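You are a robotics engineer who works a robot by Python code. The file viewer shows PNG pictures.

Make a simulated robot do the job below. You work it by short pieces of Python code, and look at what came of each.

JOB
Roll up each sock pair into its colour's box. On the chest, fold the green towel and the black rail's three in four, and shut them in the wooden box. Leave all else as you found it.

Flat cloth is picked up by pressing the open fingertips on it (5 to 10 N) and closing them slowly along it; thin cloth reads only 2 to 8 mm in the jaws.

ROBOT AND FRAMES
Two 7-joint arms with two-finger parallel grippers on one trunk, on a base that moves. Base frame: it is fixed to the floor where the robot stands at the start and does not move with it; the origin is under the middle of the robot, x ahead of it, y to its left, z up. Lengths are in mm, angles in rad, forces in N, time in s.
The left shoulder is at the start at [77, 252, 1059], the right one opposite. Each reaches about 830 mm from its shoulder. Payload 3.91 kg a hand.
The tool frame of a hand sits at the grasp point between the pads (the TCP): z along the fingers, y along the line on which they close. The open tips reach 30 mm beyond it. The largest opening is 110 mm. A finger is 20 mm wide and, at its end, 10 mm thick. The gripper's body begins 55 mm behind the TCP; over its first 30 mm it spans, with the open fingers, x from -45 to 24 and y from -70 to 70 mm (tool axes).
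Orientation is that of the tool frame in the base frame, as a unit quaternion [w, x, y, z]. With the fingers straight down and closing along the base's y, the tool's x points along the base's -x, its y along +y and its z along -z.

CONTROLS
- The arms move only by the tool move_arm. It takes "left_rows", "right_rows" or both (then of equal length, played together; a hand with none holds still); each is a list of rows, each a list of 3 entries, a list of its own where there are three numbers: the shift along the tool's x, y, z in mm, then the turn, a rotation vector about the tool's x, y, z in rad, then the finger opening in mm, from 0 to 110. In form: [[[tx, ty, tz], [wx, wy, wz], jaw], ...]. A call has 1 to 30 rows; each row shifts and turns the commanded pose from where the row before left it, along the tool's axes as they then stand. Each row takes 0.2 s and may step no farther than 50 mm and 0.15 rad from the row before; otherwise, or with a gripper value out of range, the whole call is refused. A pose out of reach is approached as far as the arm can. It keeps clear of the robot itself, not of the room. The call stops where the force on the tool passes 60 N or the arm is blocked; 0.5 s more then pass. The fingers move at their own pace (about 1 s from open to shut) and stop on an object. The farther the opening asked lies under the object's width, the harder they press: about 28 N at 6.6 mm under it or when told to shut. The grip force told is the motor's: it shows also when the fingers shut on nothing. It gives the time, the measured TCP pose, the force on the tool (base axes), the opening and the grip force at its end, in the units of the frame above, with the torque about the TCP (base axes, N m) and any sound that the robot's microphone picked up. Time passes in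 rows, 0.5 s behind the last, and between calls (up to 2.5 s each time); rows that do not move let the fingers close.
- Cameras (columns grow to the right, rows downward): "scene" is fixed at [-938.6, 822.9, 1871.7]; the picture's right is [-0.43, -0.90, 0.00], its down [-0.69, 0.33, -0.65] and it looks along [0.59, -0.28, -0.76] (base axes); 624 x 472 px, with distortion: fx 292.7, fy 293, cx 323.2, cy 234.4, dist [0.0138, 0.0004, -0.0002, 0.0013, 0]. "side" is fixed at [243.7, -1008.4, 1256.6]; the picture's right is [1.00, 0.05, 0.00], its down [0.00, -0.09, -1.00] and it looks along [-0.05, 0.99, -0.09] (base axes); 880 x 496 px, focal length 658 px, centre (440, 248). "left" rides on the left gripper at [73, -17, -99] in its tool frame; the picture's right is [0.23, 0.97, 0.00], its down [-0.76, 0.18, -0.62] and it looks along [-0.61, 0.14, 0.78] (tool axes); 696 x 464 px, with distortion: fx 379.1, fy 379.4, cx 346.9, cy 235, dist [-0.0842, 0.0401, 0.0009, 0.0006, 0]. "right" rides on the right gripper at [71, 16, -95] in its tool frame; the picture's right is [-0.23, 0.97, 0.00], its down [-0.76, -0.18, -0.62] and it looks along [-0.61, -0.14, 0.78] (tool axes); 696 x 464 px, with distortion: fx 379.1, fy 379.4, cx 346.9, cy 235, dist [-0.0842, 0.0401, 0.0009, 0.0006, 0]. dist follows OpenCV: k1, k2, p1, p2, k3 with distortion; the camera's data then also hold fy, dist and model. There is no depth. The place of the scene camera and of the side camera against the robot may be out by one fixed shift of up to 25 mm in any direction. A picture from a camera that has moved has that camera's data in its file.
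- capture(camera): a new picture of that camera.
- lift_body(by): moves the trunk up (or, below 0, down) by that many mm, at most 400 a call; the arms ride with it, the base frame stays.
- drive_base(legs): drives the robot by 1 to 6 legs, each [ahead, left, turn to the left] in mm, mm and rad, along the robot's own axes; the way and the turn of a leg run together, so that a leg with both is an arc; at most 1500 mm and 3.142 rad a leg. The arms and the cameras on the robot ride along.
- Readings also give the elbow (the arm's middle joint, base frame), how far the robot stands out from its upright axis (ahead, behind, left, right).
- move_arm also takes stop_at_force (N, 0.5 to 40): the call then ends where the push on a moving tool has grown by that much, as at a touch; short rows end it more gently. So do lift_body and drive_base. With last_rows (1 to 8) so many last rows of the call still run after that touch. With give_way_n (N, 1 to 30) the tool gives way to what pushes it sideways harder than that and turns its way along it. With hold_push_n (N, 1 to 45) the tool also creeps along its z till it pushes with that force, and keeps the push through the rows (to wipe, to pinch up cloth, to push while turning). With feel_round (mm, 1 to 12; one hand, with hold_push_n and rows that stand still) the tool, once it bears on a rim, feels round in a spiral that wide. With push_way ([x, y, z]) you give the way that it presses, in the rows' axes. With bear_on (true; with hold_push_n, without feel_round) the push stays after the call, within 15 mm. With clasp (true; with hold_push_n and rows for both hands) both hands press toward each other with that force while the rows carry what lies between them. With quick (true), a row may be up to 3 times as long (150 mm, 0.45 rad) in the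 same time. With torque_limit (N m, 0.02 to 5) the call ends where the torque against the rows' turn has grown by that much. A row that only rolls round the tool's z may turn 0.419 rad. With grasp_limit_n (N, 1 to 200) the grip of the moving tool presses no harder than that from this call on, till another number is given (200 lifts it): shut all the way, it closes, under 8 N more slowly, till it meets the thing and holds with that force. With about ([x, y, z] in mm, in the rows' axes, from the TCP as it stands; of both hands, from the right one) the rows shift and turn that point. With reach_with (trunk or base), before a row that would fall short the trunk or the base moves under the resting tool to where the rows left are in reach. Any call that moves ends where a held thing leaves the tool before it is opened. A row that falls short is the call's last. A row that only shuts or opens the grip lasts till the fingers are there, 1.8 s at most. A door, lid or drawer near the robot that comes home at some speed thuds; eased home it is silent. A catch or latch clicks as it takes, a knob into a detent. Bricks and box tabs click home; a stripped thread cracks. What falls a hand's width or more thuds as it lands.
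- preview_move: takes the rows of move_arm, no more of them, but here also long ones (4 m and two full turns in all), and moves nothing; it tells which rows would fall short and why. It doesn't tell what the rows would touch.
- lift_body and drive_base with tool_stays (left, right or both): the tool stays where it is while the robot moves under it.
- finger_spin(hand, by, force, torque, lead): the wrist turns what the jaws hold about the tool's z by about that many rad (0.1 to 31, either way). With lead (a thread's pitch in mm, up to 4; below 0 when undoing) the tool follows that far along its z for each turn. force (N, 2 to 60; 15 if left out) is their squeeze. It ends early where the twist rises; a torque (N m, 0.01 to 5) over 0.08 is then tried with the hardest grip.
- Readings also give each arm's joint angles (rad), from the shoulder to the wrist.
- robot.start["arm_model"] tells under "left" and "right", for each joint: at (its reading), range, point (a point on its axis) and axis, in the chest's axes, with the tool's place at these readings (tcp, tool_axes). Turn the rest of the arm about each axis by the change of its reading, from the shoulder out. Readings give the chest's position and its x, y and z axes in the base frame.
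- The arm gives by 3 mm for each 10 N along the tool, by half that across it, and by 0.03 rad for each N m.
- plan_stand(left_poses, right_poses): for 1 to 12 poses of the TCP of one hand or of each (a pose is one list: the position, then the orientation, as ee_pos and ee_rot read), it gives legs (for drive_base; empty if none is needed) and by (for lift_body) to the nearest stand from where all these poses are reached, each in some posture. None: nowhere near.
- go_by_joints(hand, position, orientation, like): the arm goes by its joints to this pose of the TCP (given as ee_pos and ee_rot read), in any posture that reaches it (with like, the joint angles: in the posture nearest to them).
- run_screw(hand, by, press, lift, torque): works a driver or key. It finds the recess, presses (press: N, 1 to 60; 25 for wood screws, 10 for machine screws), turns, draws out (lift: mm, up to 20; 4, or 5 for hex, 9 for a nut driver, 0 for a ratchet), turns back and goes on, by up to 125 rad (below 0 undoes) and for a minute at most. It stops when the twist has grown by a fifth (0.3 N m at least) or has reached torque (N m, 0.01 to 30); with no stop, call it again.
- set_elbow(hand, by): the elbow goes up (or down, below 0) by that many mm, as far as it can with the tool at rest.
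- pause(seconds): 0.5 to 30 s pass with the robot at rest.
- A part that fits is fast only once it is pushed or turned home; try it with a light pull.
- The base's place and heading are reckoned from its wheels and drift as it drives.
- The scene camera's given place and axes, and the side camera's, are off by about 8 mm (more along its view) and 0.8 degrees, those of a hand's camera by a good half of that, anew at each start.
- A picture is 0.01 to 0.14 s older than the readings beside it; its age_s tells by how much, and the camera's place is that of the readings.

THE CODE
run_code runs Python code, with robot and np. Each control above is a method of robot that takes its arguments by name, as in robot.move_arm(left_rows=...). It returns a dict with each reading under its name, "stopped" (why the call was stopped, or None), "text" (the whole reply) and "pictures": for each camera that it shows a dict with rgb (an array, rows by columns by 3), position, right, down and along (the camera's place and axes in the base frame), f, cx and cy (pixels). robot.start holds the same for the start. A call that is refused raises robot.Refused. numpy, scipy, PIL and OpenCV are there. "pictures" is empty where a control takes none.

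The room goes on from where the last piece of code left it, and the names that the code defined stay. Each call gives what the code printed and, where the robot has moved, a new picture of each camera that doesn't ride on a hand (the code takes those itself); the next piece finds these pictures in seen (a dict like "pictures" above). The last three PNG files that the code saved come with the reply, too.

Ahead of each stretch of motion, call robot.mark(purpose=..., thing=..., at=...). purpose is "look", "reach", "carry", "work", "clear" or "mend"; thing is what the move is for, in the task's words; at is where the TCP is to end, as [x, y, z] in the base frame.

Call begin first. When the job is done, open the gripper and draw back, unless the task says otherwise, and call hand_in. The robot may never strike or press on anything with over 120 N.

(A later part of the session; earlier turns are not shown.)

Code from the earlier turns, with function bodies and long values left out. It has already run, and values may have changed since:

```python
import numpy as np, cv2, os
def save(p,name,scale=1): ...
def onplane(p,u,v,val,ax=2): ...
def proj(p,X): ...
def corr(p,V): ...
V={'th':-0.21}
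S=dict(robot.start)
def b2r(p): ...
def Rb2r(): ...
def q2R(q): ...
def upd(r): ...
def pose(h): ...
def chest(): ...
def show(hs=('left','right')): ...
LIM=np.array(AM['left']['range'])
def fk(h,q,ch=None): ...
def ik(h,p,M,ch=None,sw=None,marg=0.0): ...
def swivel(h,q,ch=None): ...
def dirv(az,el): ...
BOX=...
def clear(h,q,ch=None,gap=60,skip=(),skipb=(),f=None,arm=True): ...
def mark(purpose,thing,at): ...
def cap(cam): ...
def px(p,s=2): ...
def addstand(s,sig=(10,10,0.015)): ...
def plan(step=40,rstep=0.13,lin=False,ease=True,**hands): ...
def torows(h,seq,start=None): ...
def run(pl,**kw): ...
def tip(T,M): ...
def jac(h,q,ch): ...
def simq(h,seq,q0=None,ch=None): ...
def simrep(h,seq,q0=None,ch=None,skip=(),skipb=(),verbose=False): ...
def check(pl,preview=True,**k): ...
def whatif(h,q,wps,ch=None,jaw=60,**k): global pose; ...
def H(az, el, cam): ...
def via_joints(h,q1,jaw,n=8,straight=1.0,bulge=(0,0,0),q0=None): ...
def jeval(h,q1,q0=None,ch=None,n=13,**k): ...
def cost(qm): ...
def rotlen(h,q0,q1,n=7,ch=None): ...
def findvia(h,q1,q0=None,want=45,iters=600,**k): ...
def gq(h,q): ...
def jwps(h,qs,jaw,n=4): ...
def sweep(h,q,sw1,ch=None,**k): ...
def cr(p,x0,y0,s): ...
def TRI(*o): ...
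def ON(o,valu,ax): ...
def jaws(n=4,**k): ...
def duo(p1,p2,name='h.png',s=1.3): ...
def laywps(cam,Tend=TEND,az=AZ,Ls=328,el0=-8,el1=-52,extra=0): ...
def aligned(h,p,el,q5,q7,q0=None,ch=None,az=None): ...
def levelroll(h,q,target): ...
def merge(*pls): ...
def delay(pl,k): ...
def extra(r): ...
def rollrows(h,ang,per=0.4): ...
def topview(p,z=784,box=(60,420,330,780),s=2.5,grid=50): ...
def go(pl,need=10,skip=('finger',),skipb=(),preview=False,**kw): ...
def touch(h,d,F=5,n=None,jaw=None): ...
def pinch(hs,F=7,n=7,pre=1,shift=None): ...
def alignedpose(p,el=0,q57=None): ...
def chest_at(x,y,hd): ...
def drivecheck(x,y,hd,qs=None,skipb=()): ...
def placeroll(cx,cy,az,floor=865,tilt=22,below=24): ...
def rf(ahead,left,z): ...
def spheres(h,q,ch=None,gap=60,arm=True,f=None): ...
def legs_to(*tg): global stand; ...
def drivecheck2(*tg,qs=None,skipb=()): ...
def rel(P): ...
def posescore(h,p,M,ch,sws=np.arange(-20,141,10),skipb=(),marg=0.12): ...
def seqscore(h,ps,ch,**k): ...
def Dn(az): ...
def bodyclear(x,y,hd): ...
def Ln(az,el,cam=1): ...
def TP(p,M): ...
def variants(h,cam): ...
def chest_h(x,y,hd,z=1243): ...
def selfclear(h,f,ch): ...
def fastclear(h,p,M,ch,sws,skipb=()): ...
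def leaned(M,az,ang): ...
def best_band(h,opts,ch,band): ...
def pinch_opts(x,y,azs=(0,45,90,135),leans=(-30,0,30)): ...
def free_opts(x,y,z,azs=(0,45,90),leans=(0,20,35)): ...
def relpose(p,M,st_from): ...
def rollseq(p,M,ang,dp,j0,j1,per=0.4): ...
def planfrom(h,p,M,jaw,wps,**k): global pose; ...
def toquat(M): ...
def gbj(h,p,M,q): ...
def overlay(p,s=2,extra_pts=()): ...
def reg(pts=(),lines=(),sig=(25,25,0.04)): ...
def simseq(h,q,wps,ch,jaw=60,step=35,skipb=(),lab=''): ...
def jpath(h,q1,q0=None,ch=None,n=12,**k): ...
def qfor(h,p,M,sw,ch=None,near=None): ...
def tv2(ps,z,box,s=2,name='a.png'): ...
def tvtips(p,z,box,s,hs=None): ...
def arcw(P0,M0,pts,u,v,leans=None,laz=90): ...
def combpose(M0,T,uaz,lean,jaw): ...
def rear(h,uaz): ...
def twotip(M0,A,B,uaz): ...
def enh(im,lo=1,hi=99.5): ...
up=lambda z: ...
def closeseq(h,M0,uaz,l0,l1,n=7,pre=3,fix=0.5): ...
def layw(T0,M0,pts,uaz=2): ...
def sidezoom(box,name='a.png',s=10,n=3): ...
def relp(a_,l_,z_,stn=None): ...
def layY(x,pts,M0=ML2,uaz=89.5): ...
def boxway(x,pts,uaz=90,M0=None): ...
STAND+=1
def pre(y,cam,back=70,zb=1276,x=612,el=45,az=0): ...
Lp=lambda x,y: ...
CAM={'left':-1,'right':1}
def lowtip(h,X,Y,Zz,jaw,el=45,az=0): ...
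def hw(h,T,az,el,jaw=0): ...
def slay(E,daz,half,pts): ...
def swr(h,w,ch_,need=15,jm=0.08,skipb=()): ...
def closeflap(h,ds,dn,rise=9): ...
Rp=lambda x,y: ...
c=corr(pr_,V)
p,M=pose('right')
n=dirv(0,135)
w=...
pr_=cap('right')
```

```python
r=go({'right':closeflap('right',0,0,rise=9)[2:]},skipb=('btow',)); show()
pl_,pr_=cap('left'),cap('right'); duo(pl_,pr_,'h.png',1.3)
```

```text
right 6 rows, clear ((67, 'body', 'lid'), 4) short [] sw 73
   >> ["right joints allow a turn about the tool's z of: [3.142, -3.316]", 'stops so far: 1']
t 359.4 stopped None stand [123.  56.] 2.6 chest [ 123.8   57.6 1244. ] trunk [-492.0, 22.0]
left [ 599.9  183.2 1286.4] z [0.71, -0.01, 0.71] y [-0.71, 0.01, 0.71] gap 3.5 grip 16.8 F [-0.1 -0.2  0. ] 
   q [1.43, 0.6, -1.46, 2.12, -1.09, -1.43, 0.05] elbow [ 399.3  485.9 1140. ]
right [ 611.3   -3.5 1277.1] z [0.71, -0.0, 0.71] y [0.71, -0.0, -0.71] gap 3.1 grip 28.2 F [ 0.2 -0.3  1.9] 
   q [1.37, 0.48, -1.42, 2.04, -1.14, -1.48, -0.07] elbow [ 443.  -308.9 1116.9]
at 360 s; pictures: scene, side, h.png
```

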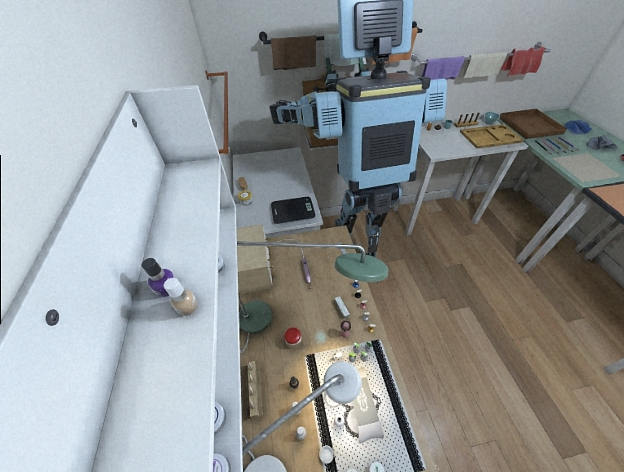

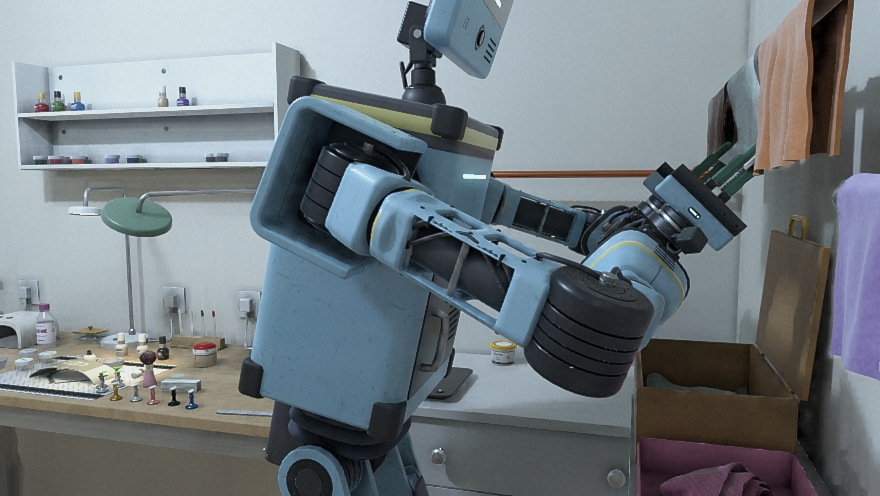

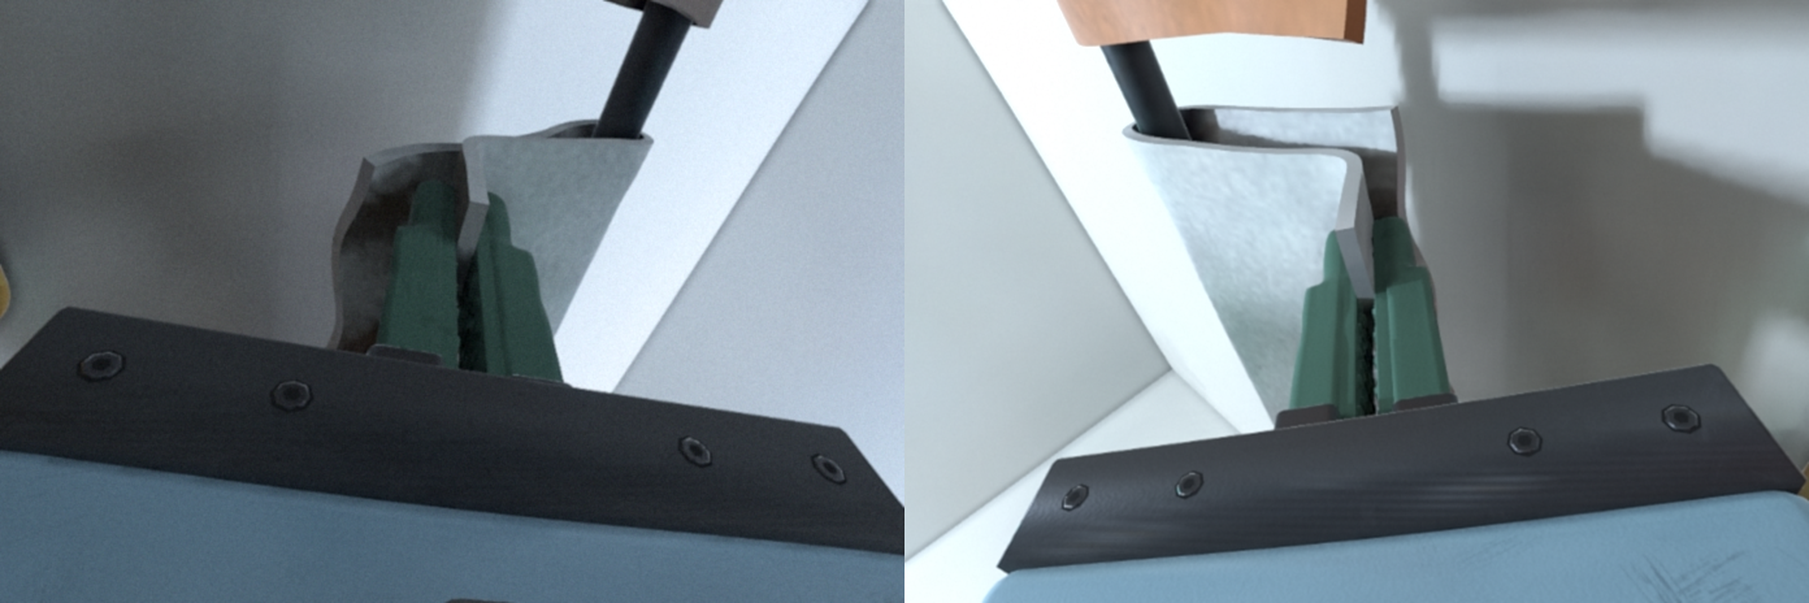

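```python
def toolpt(p,u_,v_,xt=10):
    h=p['cam']; c=corr(p,V); P=b2r(p['S'][h+'_ee_pos']); M=Rb2r()@q2R(p['S'][h+'_ee_rot'])
    a=onplane(c,u_,v_,c['position'][0]+100,0)-c['position']; o=M.T@(c['position']-P); d=M.T@a; t=(xt-o[0])/d[0]; return o+t*d
print('L edge at finger',toolpt(pl_,466/1.3,258/1.3),'corner for x=22',toolpt(pl_,478/1.3,205/1.3,22))
print('R edge at finger',toolpt(pr_,461/1.3,298/1.3),'corner for x=25',toolpt(pr_,442/1.3,230/1.3,25))
C_st=(60,84,52); chC=chest_at(*C_st)
wp={'left':[hw('left',[592,184,1258],0,8)],'right':[hw('right',[592,-5,1258],0,8)]}
Q={h:simseq(h,S[h+'_joint angles'],wp[h],chest(),0,skipb=('btow',),lab='pull') for h in wp}
print(drivecheck2((-55,48,3),C_st,qs=Q,skipb=('btow',)), bodyclear(-55,48,3), bodyclear(0,60,28), bodyclear(*C_st))
print(drivecheck2((-55,48,3),C_st,qs=Q))
print(legs_to((-55,48,3),C_st))
E=(340,480)
for daz in (48,):
    W1=slay(E,daz,94,[(0,1150,-12),(-10,1045,-30),(50,1000,-40),(125,940,-45),(195,875,-48)])
    W2=slay(E,daz,94,[(140,870,-50),(80,840,-50),(28,799,-50)])
    for h in Q:
        q=simseq(h,Q[h],W1[h],chC,0,lab='s1'); q=simseq(h,q,W2[h],chC,0,lab='s2')
```

```text
L edge at finger [10.  -0.9 -9.1] corner for x=22 [22.  -1.4 -7.6]
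R edge at finger [10.   0.7 -6.3] corner for x=25 [25.  -0.5  1.9]
    pull left 6 clear ((91, 'body', 'lid'), 0) self 89 short [] jm 0.06 minq4 2.17 sw [78, 75, 73] [1.4, 0.6, -1.3, 2.5, -0.3, -1.7, -0.3]
    pull right 6 clear ((81, 'body', 'lid'), 0) self 81 short [] jm 0.12 minq4 2.1 sw [73, 67, 64] [1.3, 0.4, -1.2, 2.4, -0.5, -1.8, -0.5]
{'left': ((110, 'finger', 'lid'), 0, 0), 'right': ((70, 'upper', 'wbF'), 1, 11)}
70 (48, 'leg', 'ntab') (66, 'leg', 'ntab') (72, 'leg', 'knobL')
{'left': ((29, 'finger', 'btow'), 0, 0), 'right': ((29, 'finger', 'btow'), 0, 0)}
29
[[-178.33566240252594, 0.207197382578919, 0.00746646099709336], [122.32298765980926, -21.827836511441458, 0.8552113334772216]]
    s1 left 15 clear ((117, 'body', 'chest'), 14) self 71 short [] jm 0.06 minq4 1.13 sw [72, 69, 69] [1.3, 0.3, -1.3, 1.1, 0.5, -1.0, -0.6]
    s2 left 7 clear ((44, 'body', 'chest'), 6) self 76 short [] jm 0.72 minq4 1.23 sw [69, 69, 68] [1.0, 0.5, -1.4, 1.7, 0.2, -1.2, -0.3]
    s1 right 15 clear ((-15, 'upper', 'wbF'), 6) self 54 short [] jm 0.1 minq4 1.13 sw [62, 50, 50] [1.1, 0.1, -1.0, 1.1, 0.2, -1.1, -0.6]
    s2 right 7 clear ((-30, 'upper', 'wbF'), 4) self 57 short [] jm 0.58 minq4 1.23 sw [50, 49, 47] [0.8, 0.3, -1.1, 1.7, -0.0, -1.4, -0.4]
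at 360 s; pictures: none, as the robot has not moved
```

```python
def swl(h,w,ch_,sw=np.arange(0,121,10)):
    o={}
    for t,q_ in ik(h,w[0],w[1],ch_,sw=sw):
        if q_[5]>0 or q_[0]<-0.3: continue
        o[t]=(clear(h,q_,ch_,gap=w[2],skip=('finger',))[0])
    return o
W1=slay(E,48,94,[(0,1150,-12),(-10,1035,-30),(50,990,-40),(125,930,-45),(195,870,-48)]); W2=slay(E,48,94,[(140,865,-50),(85,838,-50),(36,799,-50)])
for w in W1['right']+W2['right']: print(swl('right',w,chC))
for sw0 in (78,88):
    q=sweep('right',Q['right'],sw0,chC,gap=0)
    q=simseq('right',q,W1['right'],chC,0,lab='s1'); q=simseq('right',q,W2['right'],chC,0,lab='s2')
```

```text
{0: 151, 10: 102, 20: 55, 30: 12, 40: -16, 50: 0, 60: 41, 70: 88, 80: 56, 90: 17, 100: 2, 110: 14, 120: 35}
{0: 138, 10: 100, 20: 54, 30: 10, 40: -26, 50: -19, 60: 20, 70: 64, 80: 77, 90: 38, 100: 11, 110: 14, 120: 34}
{0: 90, 10: 83, 20: 41, 30: 1, 40: -26, 50: -11, 60: 25, 70: 67, 80: 75, 90: 41, 100: 11, 110: 6, 120: 22}
{0: 51, 10: 51, 20: 32, 30: 1, 40: -16, 50: -5, 60: 23, 70: 51, 80: 51, 90: 51, 100: 41, 110: 26, 120: 29}
{0: 32, 10: 25, 20: 16, 30: 11, 40: 8, 50: 10, 60: 16, 70: 24, 80: 32, 90: 40, 100: 49, 110: 58, 120: 66}
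{0: 47, 10: 37, 20: 27, 30: 8, 40: -9, 50: -8, 60: 12, 70: 21, 80: 30, 90: 39, 100: 48, 110: 52, 120: 52}
{0: 22, 10: 22, 20: 22, 30: 15, 40: -14, 50: -27, 60: -10, 70: 9, 80: 18, 90: 22, 100: 22, 110: 22, 120: 22}
{0: 34, 10: 34, 20: 34, 30: 26, 40: -6, 50: -32, 60: -29, 70: -2, 80: 8, 90: 16, 100: 27, 110: 34, 120: 34}
  sweep 64 -> 78 ((47, 'upper', 'btow'), 78) [1.56, 0.44, -1.42, 2.4, -0.33, -1.94, -0.26] dz 67
    s1 right 15 clear ((20, 'fore', 'wbF'), 14) self 62 short [] jm 0.05 minq4 1.12 sw [77, 65, 65] [1.2, 0.2, -1.3, 1.1, 0.4, -1.1, -0.4]
    s2 right 7 clear ((-22, 'upper', 'wbF'), 6) self 65 short [] jm 0.63 minq4 1.21 sw [65, 64, 63] [1.0, 0.4, -1.4, 1.6, 0.1, -1.3, -0.2]
  sweep 64 -> 88 ((5, 'upper', 'btow'), 88) [1.73, 0.45, -1.57, 2.4, -0.21, -1.98, -0.09] dz 117
    s1 right 15 clear ((14, 'upper', 'btow'), 0) self 65 short [] jm 0.02 minq4 1.12 sw [87, 75, 76] [1.3, 0.2, -1.5, 1.1, 0.5, -1.1, -0.3]
    s2 right 7 clear ((2, 'fore', 'wbF'), 6) self 69 short [] jm 0.65 minq4 1.21 sw [76, 75, 73] [1.1, 0.4, -1.6, 1.6, 0.2, -1.3, -0.0]
at 360 s; pictures: none, as the robot has not moved
```

```python
def simq2(h,q,wps,ch_,jaw=0,step=45,skipb=()):
    f=fk(h,q,ch_); seq=planfrom(h,f['p'],f['M'],jaw,wps,step=step); qs=simq(h,seq,q,ch_)
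    cl=min(clear(h,x[0],ch_,gap=w[2],skip=('finger',),skipb=skipb) for x,w in zip(qs,seq))
    bad=sum(1 for x in qs if x[2]>3 or x[3]>0.03); mg=min(np.min(np.minimum(x[0]-LIM[:,0],LIM[:,1]-x[0])) for x in qs)
    sc=min(selfclear(h,fk(h,x[0],ch_),ch_) for x in qs)
    return qs[-1][0],(cl,bad,round(mg,2),round(sc),round(min(x[0][3] for x in qs),2),round(swivel(h,qs[-1][0],ch_)))
P1=[(0,1150,-12),(-10,1035,-30),(50,990,-40),(125,930,-45),(195,870,-48)]; P2=[(140,865,-50),(85,838,-50),(36,799,-50)]
for st_ in ((20,80,45),(-10,70,45),(20,75,58),(-10,65,58),(20,60,70),(-10,55,70)):
    c_=chest_at(*st_); print(st_,bodyclear(*st_))
    for E_,daz in (((300,475),st_[2]),((265,475),st_[2]),((280,478),st_[2]-12)):
        W=slay(E_,daz,94,P1+P2)
        print('   ',E_,daz,'R',simq2('right',Q['right'],W['right'],c_)[1],'L',simq2('left',Q['left'],W['left'],c_)[1])
```

```text
(20, 80, 45) (62, 'leg', 'ntab')
    (300, 475) 45 R ((18, 'upper', 'wbF'), 0, np.float64(0.13), 37, np.float64(1.05), 45) L ((44, 'body', 'chest'), 0, np.float64(0.0), 90, np.float64(1.34), 73)
    (265, 475) 45 R ((33, 'upper', 'wbF'), 0, np.float64(0.05), 32, np.float64(1.15), 41) L ((34, 'body', 'scale'), 5, np.float64(0.0), 84, np.float64(1.51), 76)
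    (280, 478) 33 R ((44, 'body', 'chest'), 0, np.float64(0.0), 12, np.float64(1.23), 19) L ((44, 'body', 'chest'), 1, np.float64(0.0), 92, np.float64(1.34), 82)
(-10, 70, 45) (51, 'hip', 'ntab')
    (300, 475) 45 R ((36, 'upper', 'wbF'), 0, np.float64(0.18), 35, np.float64(0.9), 48) L ((44, 'body', 'chest'), 0, np.float64(0.06), 84, np.float64(1.17), 72)
    (265, 475) 45 R ((44, 'body', 'chest'), 0, np.float64(0.13), 33, np.float64(1.01), 44) L ((34, 'body', 'scale'), 0, np.float64(0.0), 91, np.float64(1.34), 75)
    (280, 478) 33 R ((44, 'body', 'chest'), 0, np.float64(0.0), 27, np.float64(1.1), 29) L ((44, 'body', 'chest'), 0, np.float64(0.05), 87, np.float64(1.16), 81)
(20, 75, 58) (57, 'hip', 'ntab')
    (300, 475) 58 R ((-23, 'upper', 'wbF'), 0, np.float64(0.1), 71, np.float64(1.22), 57) L ((44, 'body', 'chest'), 0, np.float64(0.09), 59, np.float64(1.12), 60)
    (265, 475) 58 R ((-11, 'upper', 'wbF'), 0, np.float64(0.1), 65, np.float64(1.27), 52) L ((33, 'body', 'scale'), 0, np.float64(0.06), 73, np.float64(1.29), 63)
    (280, 478) 46 R ((9, 'upper', 'wbF'), 0, np.float64(0.0), 58, np.float64(1.37), 35) L ((44, 'body', 'scale'), 0, np.float64(0.08), 63, np.float64(1.1), 70)
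(-10, 65, 58) (34, 'leg', 'ntab')
    (300, 475) 58 R ((-1, 'upper', 'wbF'), 0, np.float64(0.11), 72, np.float64(1.11), 60) L ((44, 'body', 'chest'), 0, np.float64(0.12), 46, np.float64(0.92), 59)
    (265, 475) 58 R ((9, 'upper', 'wbF'), 0, np.float64(0.12), 66, np.float64(1.17), 56) L ((33, 'body', 'scale'), 0, np.float64(0.09), 61, np.float64(1.11), 61)
    (280, 478) 46 R ((11, 'upper', 'wbF'), 0, np.float64(0.03), 70, np.float64(1.27), 48) L ((44, 'body', 'scale'), 0, np.float64(0.11), 48, np.float64(0.87), 70)
(20, 60, 70) (43, 'leg', 'ntab')
    (300, 475) 70 R ((-10, 'fore', 'wbF'), 0, np.float64(0.0), 84, np.float64(1.33), 69) L ((44, 'body', 'chest'), 0, np.float64(0.1), 25, np.float64(0.86), 52)
    (265, 475) 70 R ((-22, 'upper', 'wbF'), 1, np.float64(0.0), 83, np.float64(1.4), 65) L ((35, 'body', 'scale'), 0, np.float64(0.07), 41, np.float64(1.09), 53)
    (280, 478) 58 R ((-39, 'upper', 'wbF'), 0, np.float64(0.0), 81, np.float64(1.47), 58) L ((43, 'body', 'scale'), 0, np.float64(0.11), 28, np.float64(0.83), 62)
(-10, 55, 70) (26, 'leg', 'ntab')
    (300, 475) 70 R ((2, 'upper', 'wbF'), 0, np.float64(0.02), 86, np.float64(1.28), 72) L ((44, 'body', 'chest'), 0, np.float64(0.12), 9, np.float64(0.62), 51)
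    (265, 475) 70 R ((-9, 'upper', 'wbF'), 0, np.float64(0.01), 85, np.float64(1.31), 68) L ((35, 'body', 'scale'), 0, np.float64(0.11), 26, np.float64(0.85), 52)
    (280, 478) 58 R ((-20, 'upper', 'wbF'), 0, np.float64(0.01), 83, np.float64(1.39), 62) L ((43, 'body', 'scale'), 0, np.float64(0.12), 6, np.float64(0.46), 60)
at 360 s; pictures: none, as the robot has not moved
```

```python
C_st=(0,72,45)
print(drivecheck2((-55,48,3),C_st,qs=Q), bodyclear(-28,60,24), bodyclear(*C_st))
mark('carry','white towel',[290,473,1150])
r=go(plan(step=30,**wp),skipb=('btow',))
r=extra(upd(robot.drive_base(legs=legs_to((-55,48,3),C_st)))); STAND+=1; addstand(STAND); show()
pl_,pr_=cap('left'),cap('right'); duo(pl_,pr_,'h.png',1.3)
ps=cap('side'); save(overlay(ps,1.6),'s.png'); pc=cap('scene'); save(overlay(pc,2),'c.png')
```

```text
{'left': ((29, 'finger', 'btow'), 0, 0), 'right': ((29, 'finger', 'btow'), 0, 0)}
29 (51, 'leg', 'ntab') (58, 'hip', 'ntab')
left 6 rows, clear ((91, 'body', 'lid'), 0) short [] sw 73
right 6 rows, clear ((81, 'body', 'lid'), 0) short [] sw 64
   >> ["left joints allow a turn about the tool's z of: [4.189, -3.316]", "right joints allow a turn about the tool's z of: [2.793, -4.189]", 'stops so far: 1']
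   >> ['stops so far: 2', "stopped in leg 1: the robot was blocked (the scanner: something stands in the base's way); the commanded pose is now the measured one"]
t 365.5 stopped stopped in leg 1: the robot was blocked (the scanner: something stands in the base's way); the commanded pose is now the measured one stand [56. 53.] 2.8 chest [  55.5   54.6 1243.4] trunk [-492.0, 23.0]
left [ 493.   182.  1253.8] z [0.99, 0.0, 0.14] y [-0.14, -0.0, 0.99] gap 3.5 grip 16.7 F [-0.2 -0.1 -0.2] 
   q [1.44, 0.58, -1.28, 2.46, -0.32, -1.73, -0.31] elbow [ 335.3  477.  1145.2]
right [ 493.7   -7.2 1254.3] z [0.99, 0.0, 0.14] y [0.14, -0.0, -0.99] gap 3.1 grip 28.2 F [ 0.4 -0.3  1.1] 
   q [1.33, 0.39, -1.21, 2.4, -0.47, -1.84, -0.49] elbow [ 381.  -282.4 1105.9]
at 368 s; pictures: scene, side, h.png, s.png, c.png
```

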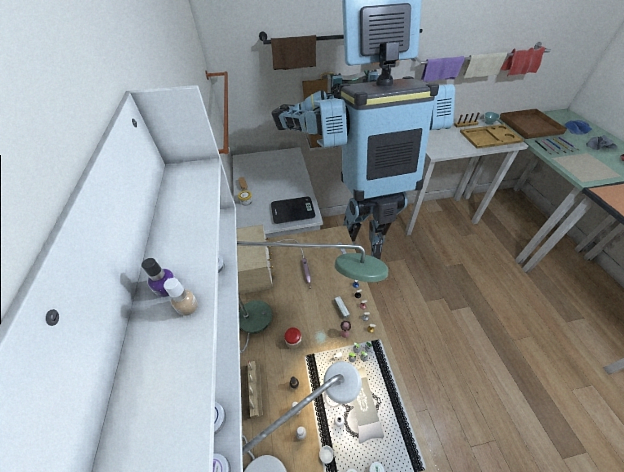

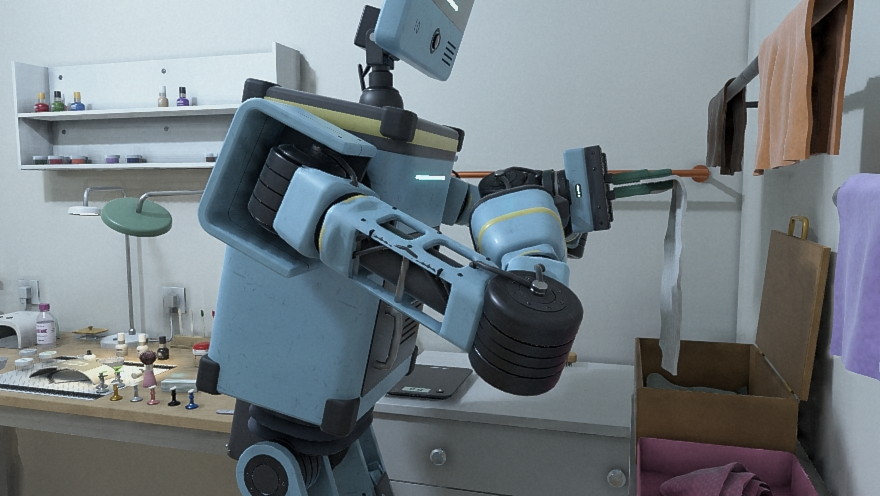

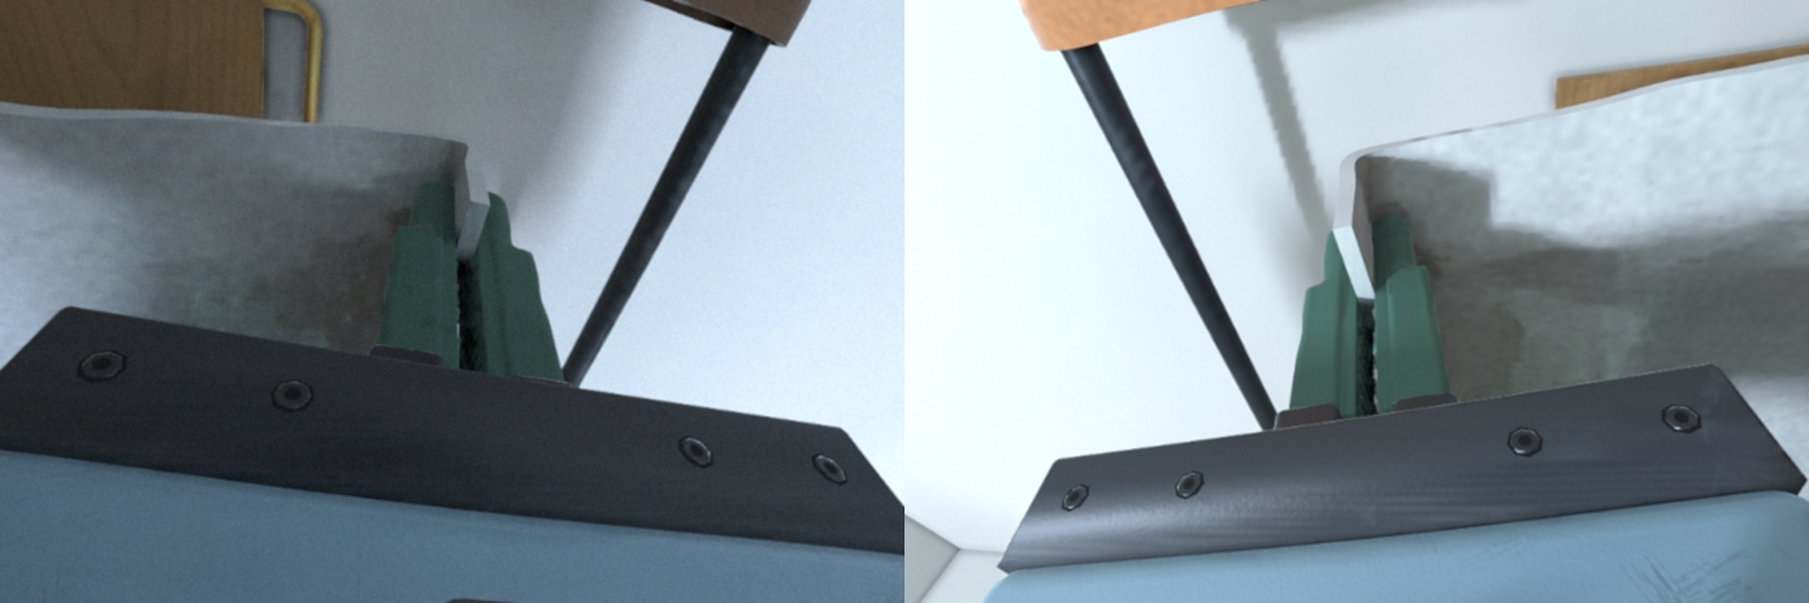

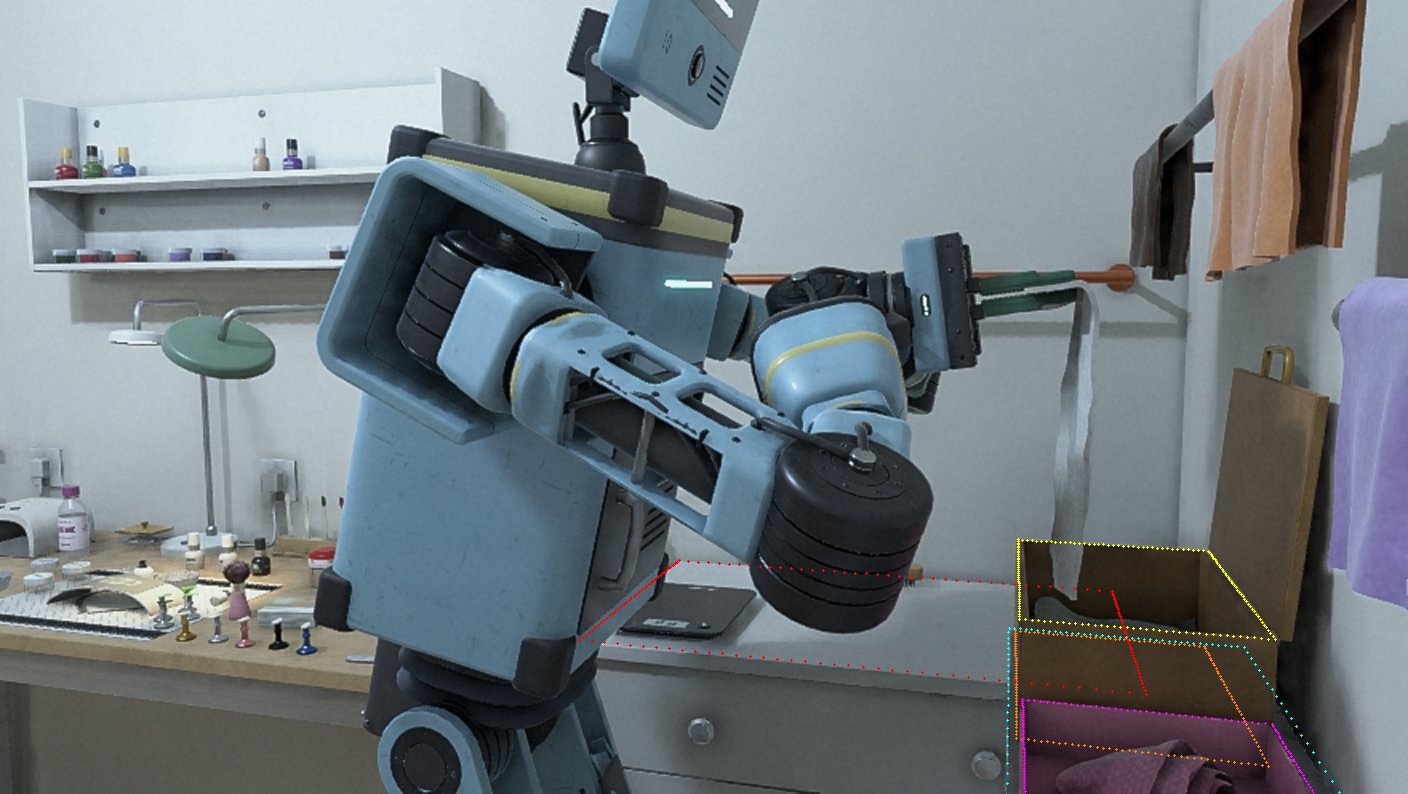

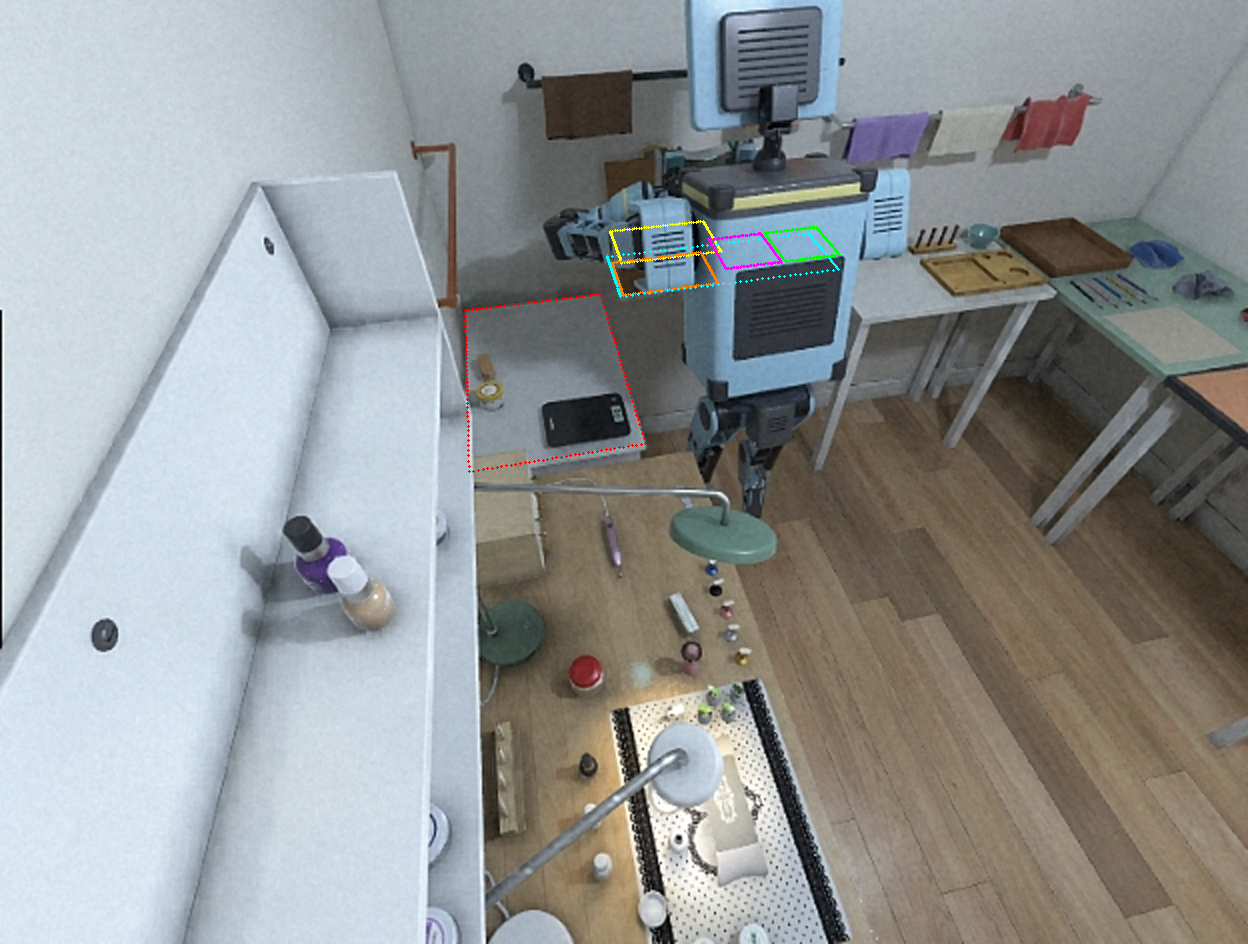

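```python
sp=px(ps,1.6)
print('bottom R corner',ON(sp(1070,600),-30,1),'bottom L',ON(sp(1057,545),205,1),'tip',ON(sp(1075,290),-7,1), pose('right')[0]+30*pose('right')[1][:,2])
Q={h:np.array(S[h+'_joint angles']) for h in CAM}
P1=[(5,1160,-12),(-10,1062,-30),(50,1015,-40),(130,945,-45),(205,878,-48)]; P2=[(145,872,-50),(88,842,-50),(36,799,-50)]
def qsw(h,q,sw1,ch_):
    f=fk(h,q,ch_); c=ik(h,f['p'],f['M'],ch_,sw=[sw1]); return min(c,key=lambda t:np.abs(t[1]-q).max())[1] if c else None
for st_ in ((97,85,42),(97,85,52),(62,48,44),(62,48,54),(30,22,50)):
    c_=chest_at(*st_); print(st_,bodyclear(*st_))
    for E_,daz in (((300,475),45),((300,500),45),((270,490),55),((330,520),40)):
        W=slay(E_,daz,94,P1+P2); o=[]
        for sw0 in (45,64,80):
            q0=qsw('right',Q['right'],sw0,chest())
            if q0 is not None: t=simq2('right',q0,W['right'],c_)[1]; o.append((sw0,t[0][0],t[0][2],t[1],float(t[2]),t[3],float(t[4]),t[5]))
        t=simq2('left',Q['left'],W['left'],c_)[1]
        print('   ',E_,daz,'R',o,'L',t[0][0],t[1],float(t[2]),t[3],float(t[4]))
```

```text
bottom R corner [ 526.6  -30.  1000.5] bottom L [525.8 205.  991.3] tip [ 524.4   -7.  1252.2] [ 523.4   -7.1 1258.6]
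(97, 85, 42) (53, 'leg', 'knobL')
    (300, 475) 45 R [(45, -8, 'wbF', 0, 0.09, 2, 1.08, 18), (64, 2, 'wbF', 0, 0.0, 13, 1.08, 31), (80, 2, 'wbF', 0, 0.0, 13, 1.08, 31)] L 44 7 0.0 81 1.61
    (300, 500) 45 R [(45, -7, 'wbF', 0, 0.1, -4, 0.84, 19), (64, 8, 'wbF', 0, 0.03, 6, 0.84, 37), (80, 5, 'wbF', 0, 0.0, 9, 0.84, 43)] L 44 7 0.01 84 1.55
    (270, 490) 55 R [(45, -6, 'wbF', 0, 0.07, -8, 0.84, 23), (64, 0, 'wbF', 0, 0.09, 2, 0.84, 41), (80, -10, 'wbF', 0, 0.01, 8, 0.84, 57)] L 36 9 0.03 85 1.77
    (330, 520) 40 R [(45, -6, 'wbF', 0, 0.06, -5, 0.64, 18), (64, 13, 'wbF', 0, 0.04, 2, 0.64, 36), (80, 5, 'wbF', 0, 0.0, 6, 0.64, 47)] L 44 6 0.0 89 1.32
(97, 85, 52) (58, 'leg', 'knobL')
    (300, 475) 45 R [(45, -12, 'wbF', 0, 0.0, 15, 1.31, 16), (64, 0, 'wbF', 0, 0.0, 15, 1.31, 16), (80, -1, 'wbF', 0, 0.0, 15, 1.31, 16)] L 44 6 0.01 86 1.44
    (300, 500) 45 R [(45, -11, 'wbF', 0, 0.03, 13, 1.18, 18), (64, 5, 'wbF', 0, 0.0, 19, 1.18, 21), (80, 5, 'wbF', 0, 0.0, 19, 1.18, 21)] L 44 4 0.0 88 1.37
    (270, 490) 55 R [(45, -12, 'wbF', 0, 0.11, 14, 1.1, 21), (64, -23, 'wbF', 0, 0.01, 28, 1.1, 40), (80, -27, 'wbF', 0, 0.0, 30, 1.1, 43)] L 36 7 0.01 82 1.55
    (330, 520) 40 R [(45, -9, 'wbF', 0, 0.04, 12, 1.07, 17), (64, 1, 'wbF', 0, 0.0, 19, 1.07, 22), (80, 2, 'wbF', 0, 0.0, 19, 1.07, 22)] L 44 0 0.05 81 1.05
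(62, 48, 44) (93, 'leg', 'knobL')
    (300, 475) 45 R [(45, -2, 'wbF', 0, 0.13, 3, 0.75, 21), (64, 20, 'wbF', 0, 0.09, 12, 0.75, 40), (80, 12, 'wbF', 0, 0.03, 17, 0.75, 56)] L 44 5 0.01 88 1.35
    (300, 500) 45 R [(45, -1, 'wbF', 1, 0.04, -4, 0.32, 72), (64, 28, 'wbF', 0, 0.02, -6, 0.28, 65), (80, 37, 'wbF', 1, 0.03, -4, 0.31, 74)] L 44 1 0.0 91 1.29
    (270, 490) 55 R [(45, -1, 'wbF', 1, 0.01, -6, 0.36, 78), (64, 22, 'wbF', 1, 0.05, -2, 0.44, 78), (80, 40, 'wbF', 1, 0.07, 0, 0.49, 78)] L 36 6 0.0 84 1.48
    (330, 520) 40 R [(45, 0, 'wbF', 1, 0.01, -6, 0.2, 54), (64, 38, 'wbF', 1, 0.04, -3, 0.28, 48), (80, 38, 'wbF', 1, 0.06, -1, 0.3, 65)] L 44 0 0.05 90 0.93
(62, 48, 54) (107, 'leg', 'knobL')
    (300, 475) 45 R [(45, -3, 'wbF', 0, 0.08, 26, 1.1, 21), (64, 1, 'wbF', 0, 0.0, 37, 1.1, 33), (80, 1, 'wbF', 0, 0.0, 37, 1.1, 33)] L 44 0 0.06 78 1.11
    (300, 500) 45 R [(45, -2, 'wbF', 0, 0.12, 21, 0.92, 21), (64, 7, 'wbF', 0, 0.02, 33, 0.92, 40), (80, 2, 'wbF', 0, 0.0, 36, 0.92, 45)] L 44 0 0.07 76 1.0
    (270, 490) 55 R [(45, -3, 'wbF', 0, 0.17, 18, 0.9, 25), (64, 2, 'wbF', 0, 0.13, 29, 0.9, 44), (80, -10, 'wbF', 0, 0.06, 36, 0.9, 60)] L 36 0 0.01 92 1.28
    (330, 520) 40 R [(45, -2, 'wbF', 0, 0.13, 17, 0.68, 20), (64, 12, 'wbF', 0, 0.03, 29, 0.68, 39), (80, 3, 'wbF', 0, 0.0, 32, 0.68, 48)] L 44 0 0.09 43 0.45
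(30, 22, 50) (106, 'leg', 'ntab')
    (300, 475) 45 R [(45, 14, 'wbF', 0, 0.19, 14, 0.57, 23), (64, 28, 'wbF', 0, 0.13, 20, 0.57, 43), (80, 23, 'wbF', 0, 0.07, 23, 0.57, 59)] L 44 0 0.07 73 0.87
    (300, 500) 45 R [(45, 1, 'chest', 6, 0.03, -11, 0.09, -104), (64, 1, 'chest', 6, 0.04, -10, 0.09, -104), (80, 0, 'chest', 6, 0.05, -9, 0.1, -104)] L 44 0 0.08 69 0.75
    (270, 490) 55 R [(45, 14, 'wbF', 1, 0.08, 2, 0.27, 61), (64, 31, 'wbF', 1, 0.08, 2, 0.27, 61), (80, 36, 'wbF', 1, 0.08, 2, 0.27, 68)] L 36 0 0.05 91 1.1
    (330, 520) 40 R [(45, 14, 'chest', 5, 0.01, -11, 0.1, -104), (64, 13, 'chest', 5, 0.02, -11, 0.08, -104), (80, 13, 'chest', 5, 0.02, -11, 0.08, -104)] L 44 1 0.09 40 0.26
at 368 s; pictures: none, as the robot has not moved
```

```python
BOX.pop('btow'); BOX['brown']=[605,650,248,480,1268,1412]; BOX['orange']=[605,655,-310,-55,1268,1412]
import itertools
res=[]
for st_ in ((97,85,38),(97,85,48),(75,62,45),(60,46,50),(60,46,58)):
    c_=chest_at(*st_)
    for E_,daz in itertools.product(((300,472),(265,476),(330,470)),(40,50,60)):
        for nm,els in (('a',(-12,-30,-40,-45,-48,-50,-50,-50)),('b',(-25,-55,-62,-60,-50,-55,-57,-55)),('c',(5,0,-15,-35,-48,-52,-55,-55))):
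            P=[(15,1160),(0,1052),(55,1005),(130,940),(195,880),(140,872),(88,842),(36,799)]
            W=slay(E_,daz,94,[(a_,z_,e_) for (a_,z_),e_ in zip(P,els)])
            t=simq2('right',Q['right'],W['right'],c_,step=60)[1]
            if t[1]==0 and t[0][0]>=12 and t[3]>=10:
                tl=simq2('left',Q['left'],W['left'],c_,step=60)[1]
                print(st_,E_,daz,nm,'R',t[0],float(t[2]),t[3],float(t[4]),t[5],'L',tl[0][0],tl[1],float(tl[2]),tl[3])
```

```text
(75, 62, 45) (300, 472) 40 a R (18, 'upper', 'wbF') 0.0 20 1.19 30 L 44 4 0.0 89
(60, 46, 50) (300, 472) 40 a R (18, 'upper', 'wbF') 0.0 29 1.19 31 L 44 0 0.05 96
(60, 46, 50) (265, 476) 40 a R (44, 'body', 'chest') 0.0 11 1.21 22 L 36 0 0.0 95
(60, 46, 50) (265, 476) 60 b R (21, 'upper', 'wbF') 0.06 16 0.79 40 L 42 4 0.0 84
(60, 46, 58) (300, 472) 40 a R (16, 'upper', 'wbF') 0.0 29 1.35 19 L 44 0 0.09 68
(60, 46, 58) (265, 476) 40 a R (30, 'upper', 'wbF') 0.0 11 1.36 12 L 36 0 0.06 82
at 368 s; pictures: none, as the robot has not moved
```

```python
def swl(h,w,ch_,sw=np.arange(0,121,10)):
    o={int(t):'  . ' for t in sw}
    for t,q_ in ik(h,w[0],w[1],ch_,sw=sw,marg=0.04):
        if q_[5]>0 or q_[0]<-0.3: continue
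        c=min(clear(h,q_,ch_,gap=w[2],skip=('finger',))[0],99); s_=selfclear(h,fk(h,q_,ch_),ch_)
        o[t]='%3d'%c+('s' if s_<12 else ' ')
    return ''.join(o.values())
for st_,E_,daz in (((97,85,45),(300,475),48),((97,85,52),(280,480),52),((60,46,52),(290,473),48),((60,46,52),(265,476),52)):
    c_=chest_at(*st_); print(st_,E_,daz); print(' '*18+''.join('%3d '%t for t in range(0,121,10)))
    for a_,z_,e_ in ((30,1160,-25),(0,1052,-30),(0,1052,-55),(0,1052,-75),(55,1005,-55),(130,940,-55),(195,880,-50),(195,880,-35),(88,842,-55),(36,799,-50),(36,799,-60)):
        w=slay(E_,daz,94,[(a_,z_,e_)])['right'][0]; print('%5d%6d%5d  '%(a_,z_,e_)+swl('right',w,c_))
```

```text
(97, 85, 45) (300, 475) 48
                    0  10  20  30  40  50  60  70  80  90 100 110 120 
   30  1160  -25    .  99s 63s 32s  .   .   .   .   .  59  61  49  57 
    0  1052  -30   99s 99s 60s 19 -11   .   .   .  97  78  59  60  73 
    0  1052  -55    .   .   .   .   .   .   .  96  83  64  61  51  52 
    0  1052  -75    .   .   .   .   .   .   .  93  71  61  62  45  48 
   55  1005  -55    .  75s 38s 10   4  25  59  96  85  74  60  60  62 
  130   940  -55   83s 63s 34s 12   7  21  46  77  83  83  71  59  61 
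  195   880  -50   58s 48s 39s 26  19  24  35  42  51  60  68  77  85 
  195   880  -35   61s 52s 41s 19   4   1  12  20  27  35  42  50  59 
   88   842  -55   48s 48s 45s 14 -10 -16   1  28  39  48  48  48  48 
   36   799  -50   44s 44s 44  26  -4 -27 -25  -1  24  37  44  44  44 
   36   799  -60   62s 62s 53  21  -8 -25 -15  11  30  39  51  62  62 
(97, 85, 52) (280, 480) 52
                    0  10  20  30  40  50  60  70  80  90 100 110 120 
   30  1160  -25    .  99s 58s  .   .   .   .   .   .  28  30  41  49 
    0  1052  -30   99s 94s 50   9   .   .   .   .   .  54  32  37  55 
    0  1052  -55    .   .   .   .   .   .   .  87  57  31  28  36  43 
    0  1052  -75    .   .   .   .   .   .   .  71  43  28  31  34  37 
   55  1005  -55   99s 69s  .   .  -5  20  56  84  73  44  27  29  40 
  130   940  -55   92s 57s 24  -1  -6  12  41  74  88  68  44  32  37 
  195   880  -50   63s 51s 29s 10   3  10  28  40  50  62  75  70  65 
  195   880  -35   70s 58s 33   6 -12 -13   3  18  26  36  48  59  69 
   88   842  -55   66s 66s 35   3 -25 -28  -4  26  38  50  65  66  57 
   36   799  -50   44s 44s 44  11 -19 -43 -31  -3  20  35  44  44  44 
   36   799  -60   62s 62s 41   8 -22 -39 -20   9  26  38  51  62  62 
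(60, 46, 52) (290, 473) 48
                    0  10  20  30  40  50  60  70  80  90 100 110 120 
   30  1160  -25    .  99s 79s 47   .   .   .   .  96  82  79  65  74 
    0  1052  -30   99s 99s 77  36   6   4  32  72  99  99  81  83  95 
    0  1052  -55    .   .   .   .   .   .   .  99  99  85  83  68  71 
    0  1052  -75    .   .   .   .   .   .  99  99  91  82  78  65  69 
   55  1005  -55   99s 91s 56  28  18  32  62  97  99  93  81  82  81 
  130   940  -55   85s 80s 53  32  24  32  52  79  85  85  85  84  85 
  195   880  -50   69s 62s 55  49  42  44  48  53  60  67  73  81  86 
  195   880  -35   72s 65s 56  41  26  21  27  33  38  46  51  59  66 
   88   842  -55   56s 56s 56  34  10   1  10  32  49  56  56  56  56 
   36   799  -50   44s 44  44  44  16  -7 -12   4  30  44  44  44  44 
   36   799  -60   62s 62s 62  40  12  -6  -4  15  41  50  61  62  62 
(60, 46, 52) (265, 476) 52
                    0  10  20  30  40  50  60  70  80  90 100 110 120 
   30  1160  -25    .  99s 86s 53  40  51  82  99  95  81  83  72  81 
    0  1052  -30   99s 99s 81s 41  11   7  33  72  99  98  82  85  98 
    0  1052  -55    .   .   .   .   .   .  76  99  99  83  81  76  79 
    0  1052  -75    .   .   .   .   .   .  99  99  89  80  83  74  79 
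   55  1005  -55   99s 99s 64s 37  25  36  63  98  99  91  80  83  91 
  130   940  -55   99s 90s 63  43  33  38  56  81  99  99  96  89  92 
  195   880  -50   88s 79s 71s 63  55  55  61  65  71  78  87  94  99 
  195   880  -35   90s 82s 71s 52  38  32  35  47  51  58  66  73  81 
   88   842  -55   77s 77s 70  42  19   9  15  34  60  69  77  77  77 
   36   799  -50   44s 44s 44  44  22   0  -6   7  32  44  44  44  44 
   36   799  -60   62s 62s 62  47  19   2   1  18  43  61  62  62  62
at 368 s; pictures: none, as the robot has not moved
```

```python
C_st=(62,47,52); E=(268,476); DAZ=52
print(drivecheck2(C_st),bodyclear(*C_st))
r=extra(upd(robot.drive_base(legs=legs_to(C_st)))); show()
pl_,pr_=cap('left'),cap('right'); save(np.hstack([overlay(pl_,1.3),overlay(pr_,1.3)]),'h.png')
ps=cap('side'); save(overlay(ps,1.6),'s.png')
```

```text
{'left': ((98, 'finger', 'brown'), 0, 0), 'right': ((69, 'upper', 'wbR'), 0, 13)}
69 (104, 'leg', 'knobL')
   >> ['stops so far: 2']
t 373.2 stopped None stand [61. 49.] 52.4 chest [  60.    50.7 1243.4] trunk [-492.0, 23.0]
left [ 244.9  467.  1253.7] z [0.64, 0.76, 0.14] y [-0.09, -0.1, 0.99] gap 3.5 grip 16.6 F [ 0.3 -0.3 -0.3] 
   q [1.44, 0.58, -1.28, 2.46, -0.32, -1.73, -0.31] elbow [ -83.   537.2 1145. ]
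right [ 389.6  345.7 1254.3] z [0.63, 0.76, 0.14] y [0.09, 0.1, -0.99] gap 3.1 grip 27.2 F [ 0.2 -0.   1.2] 
   q [1.33, 0.38, -1.21, 2.4, -0.47, -1.84, -0.5] elbow [ 526.8   82.3 1106. ]
at 374 s; pictures: scene, side, h.png, s.png
```

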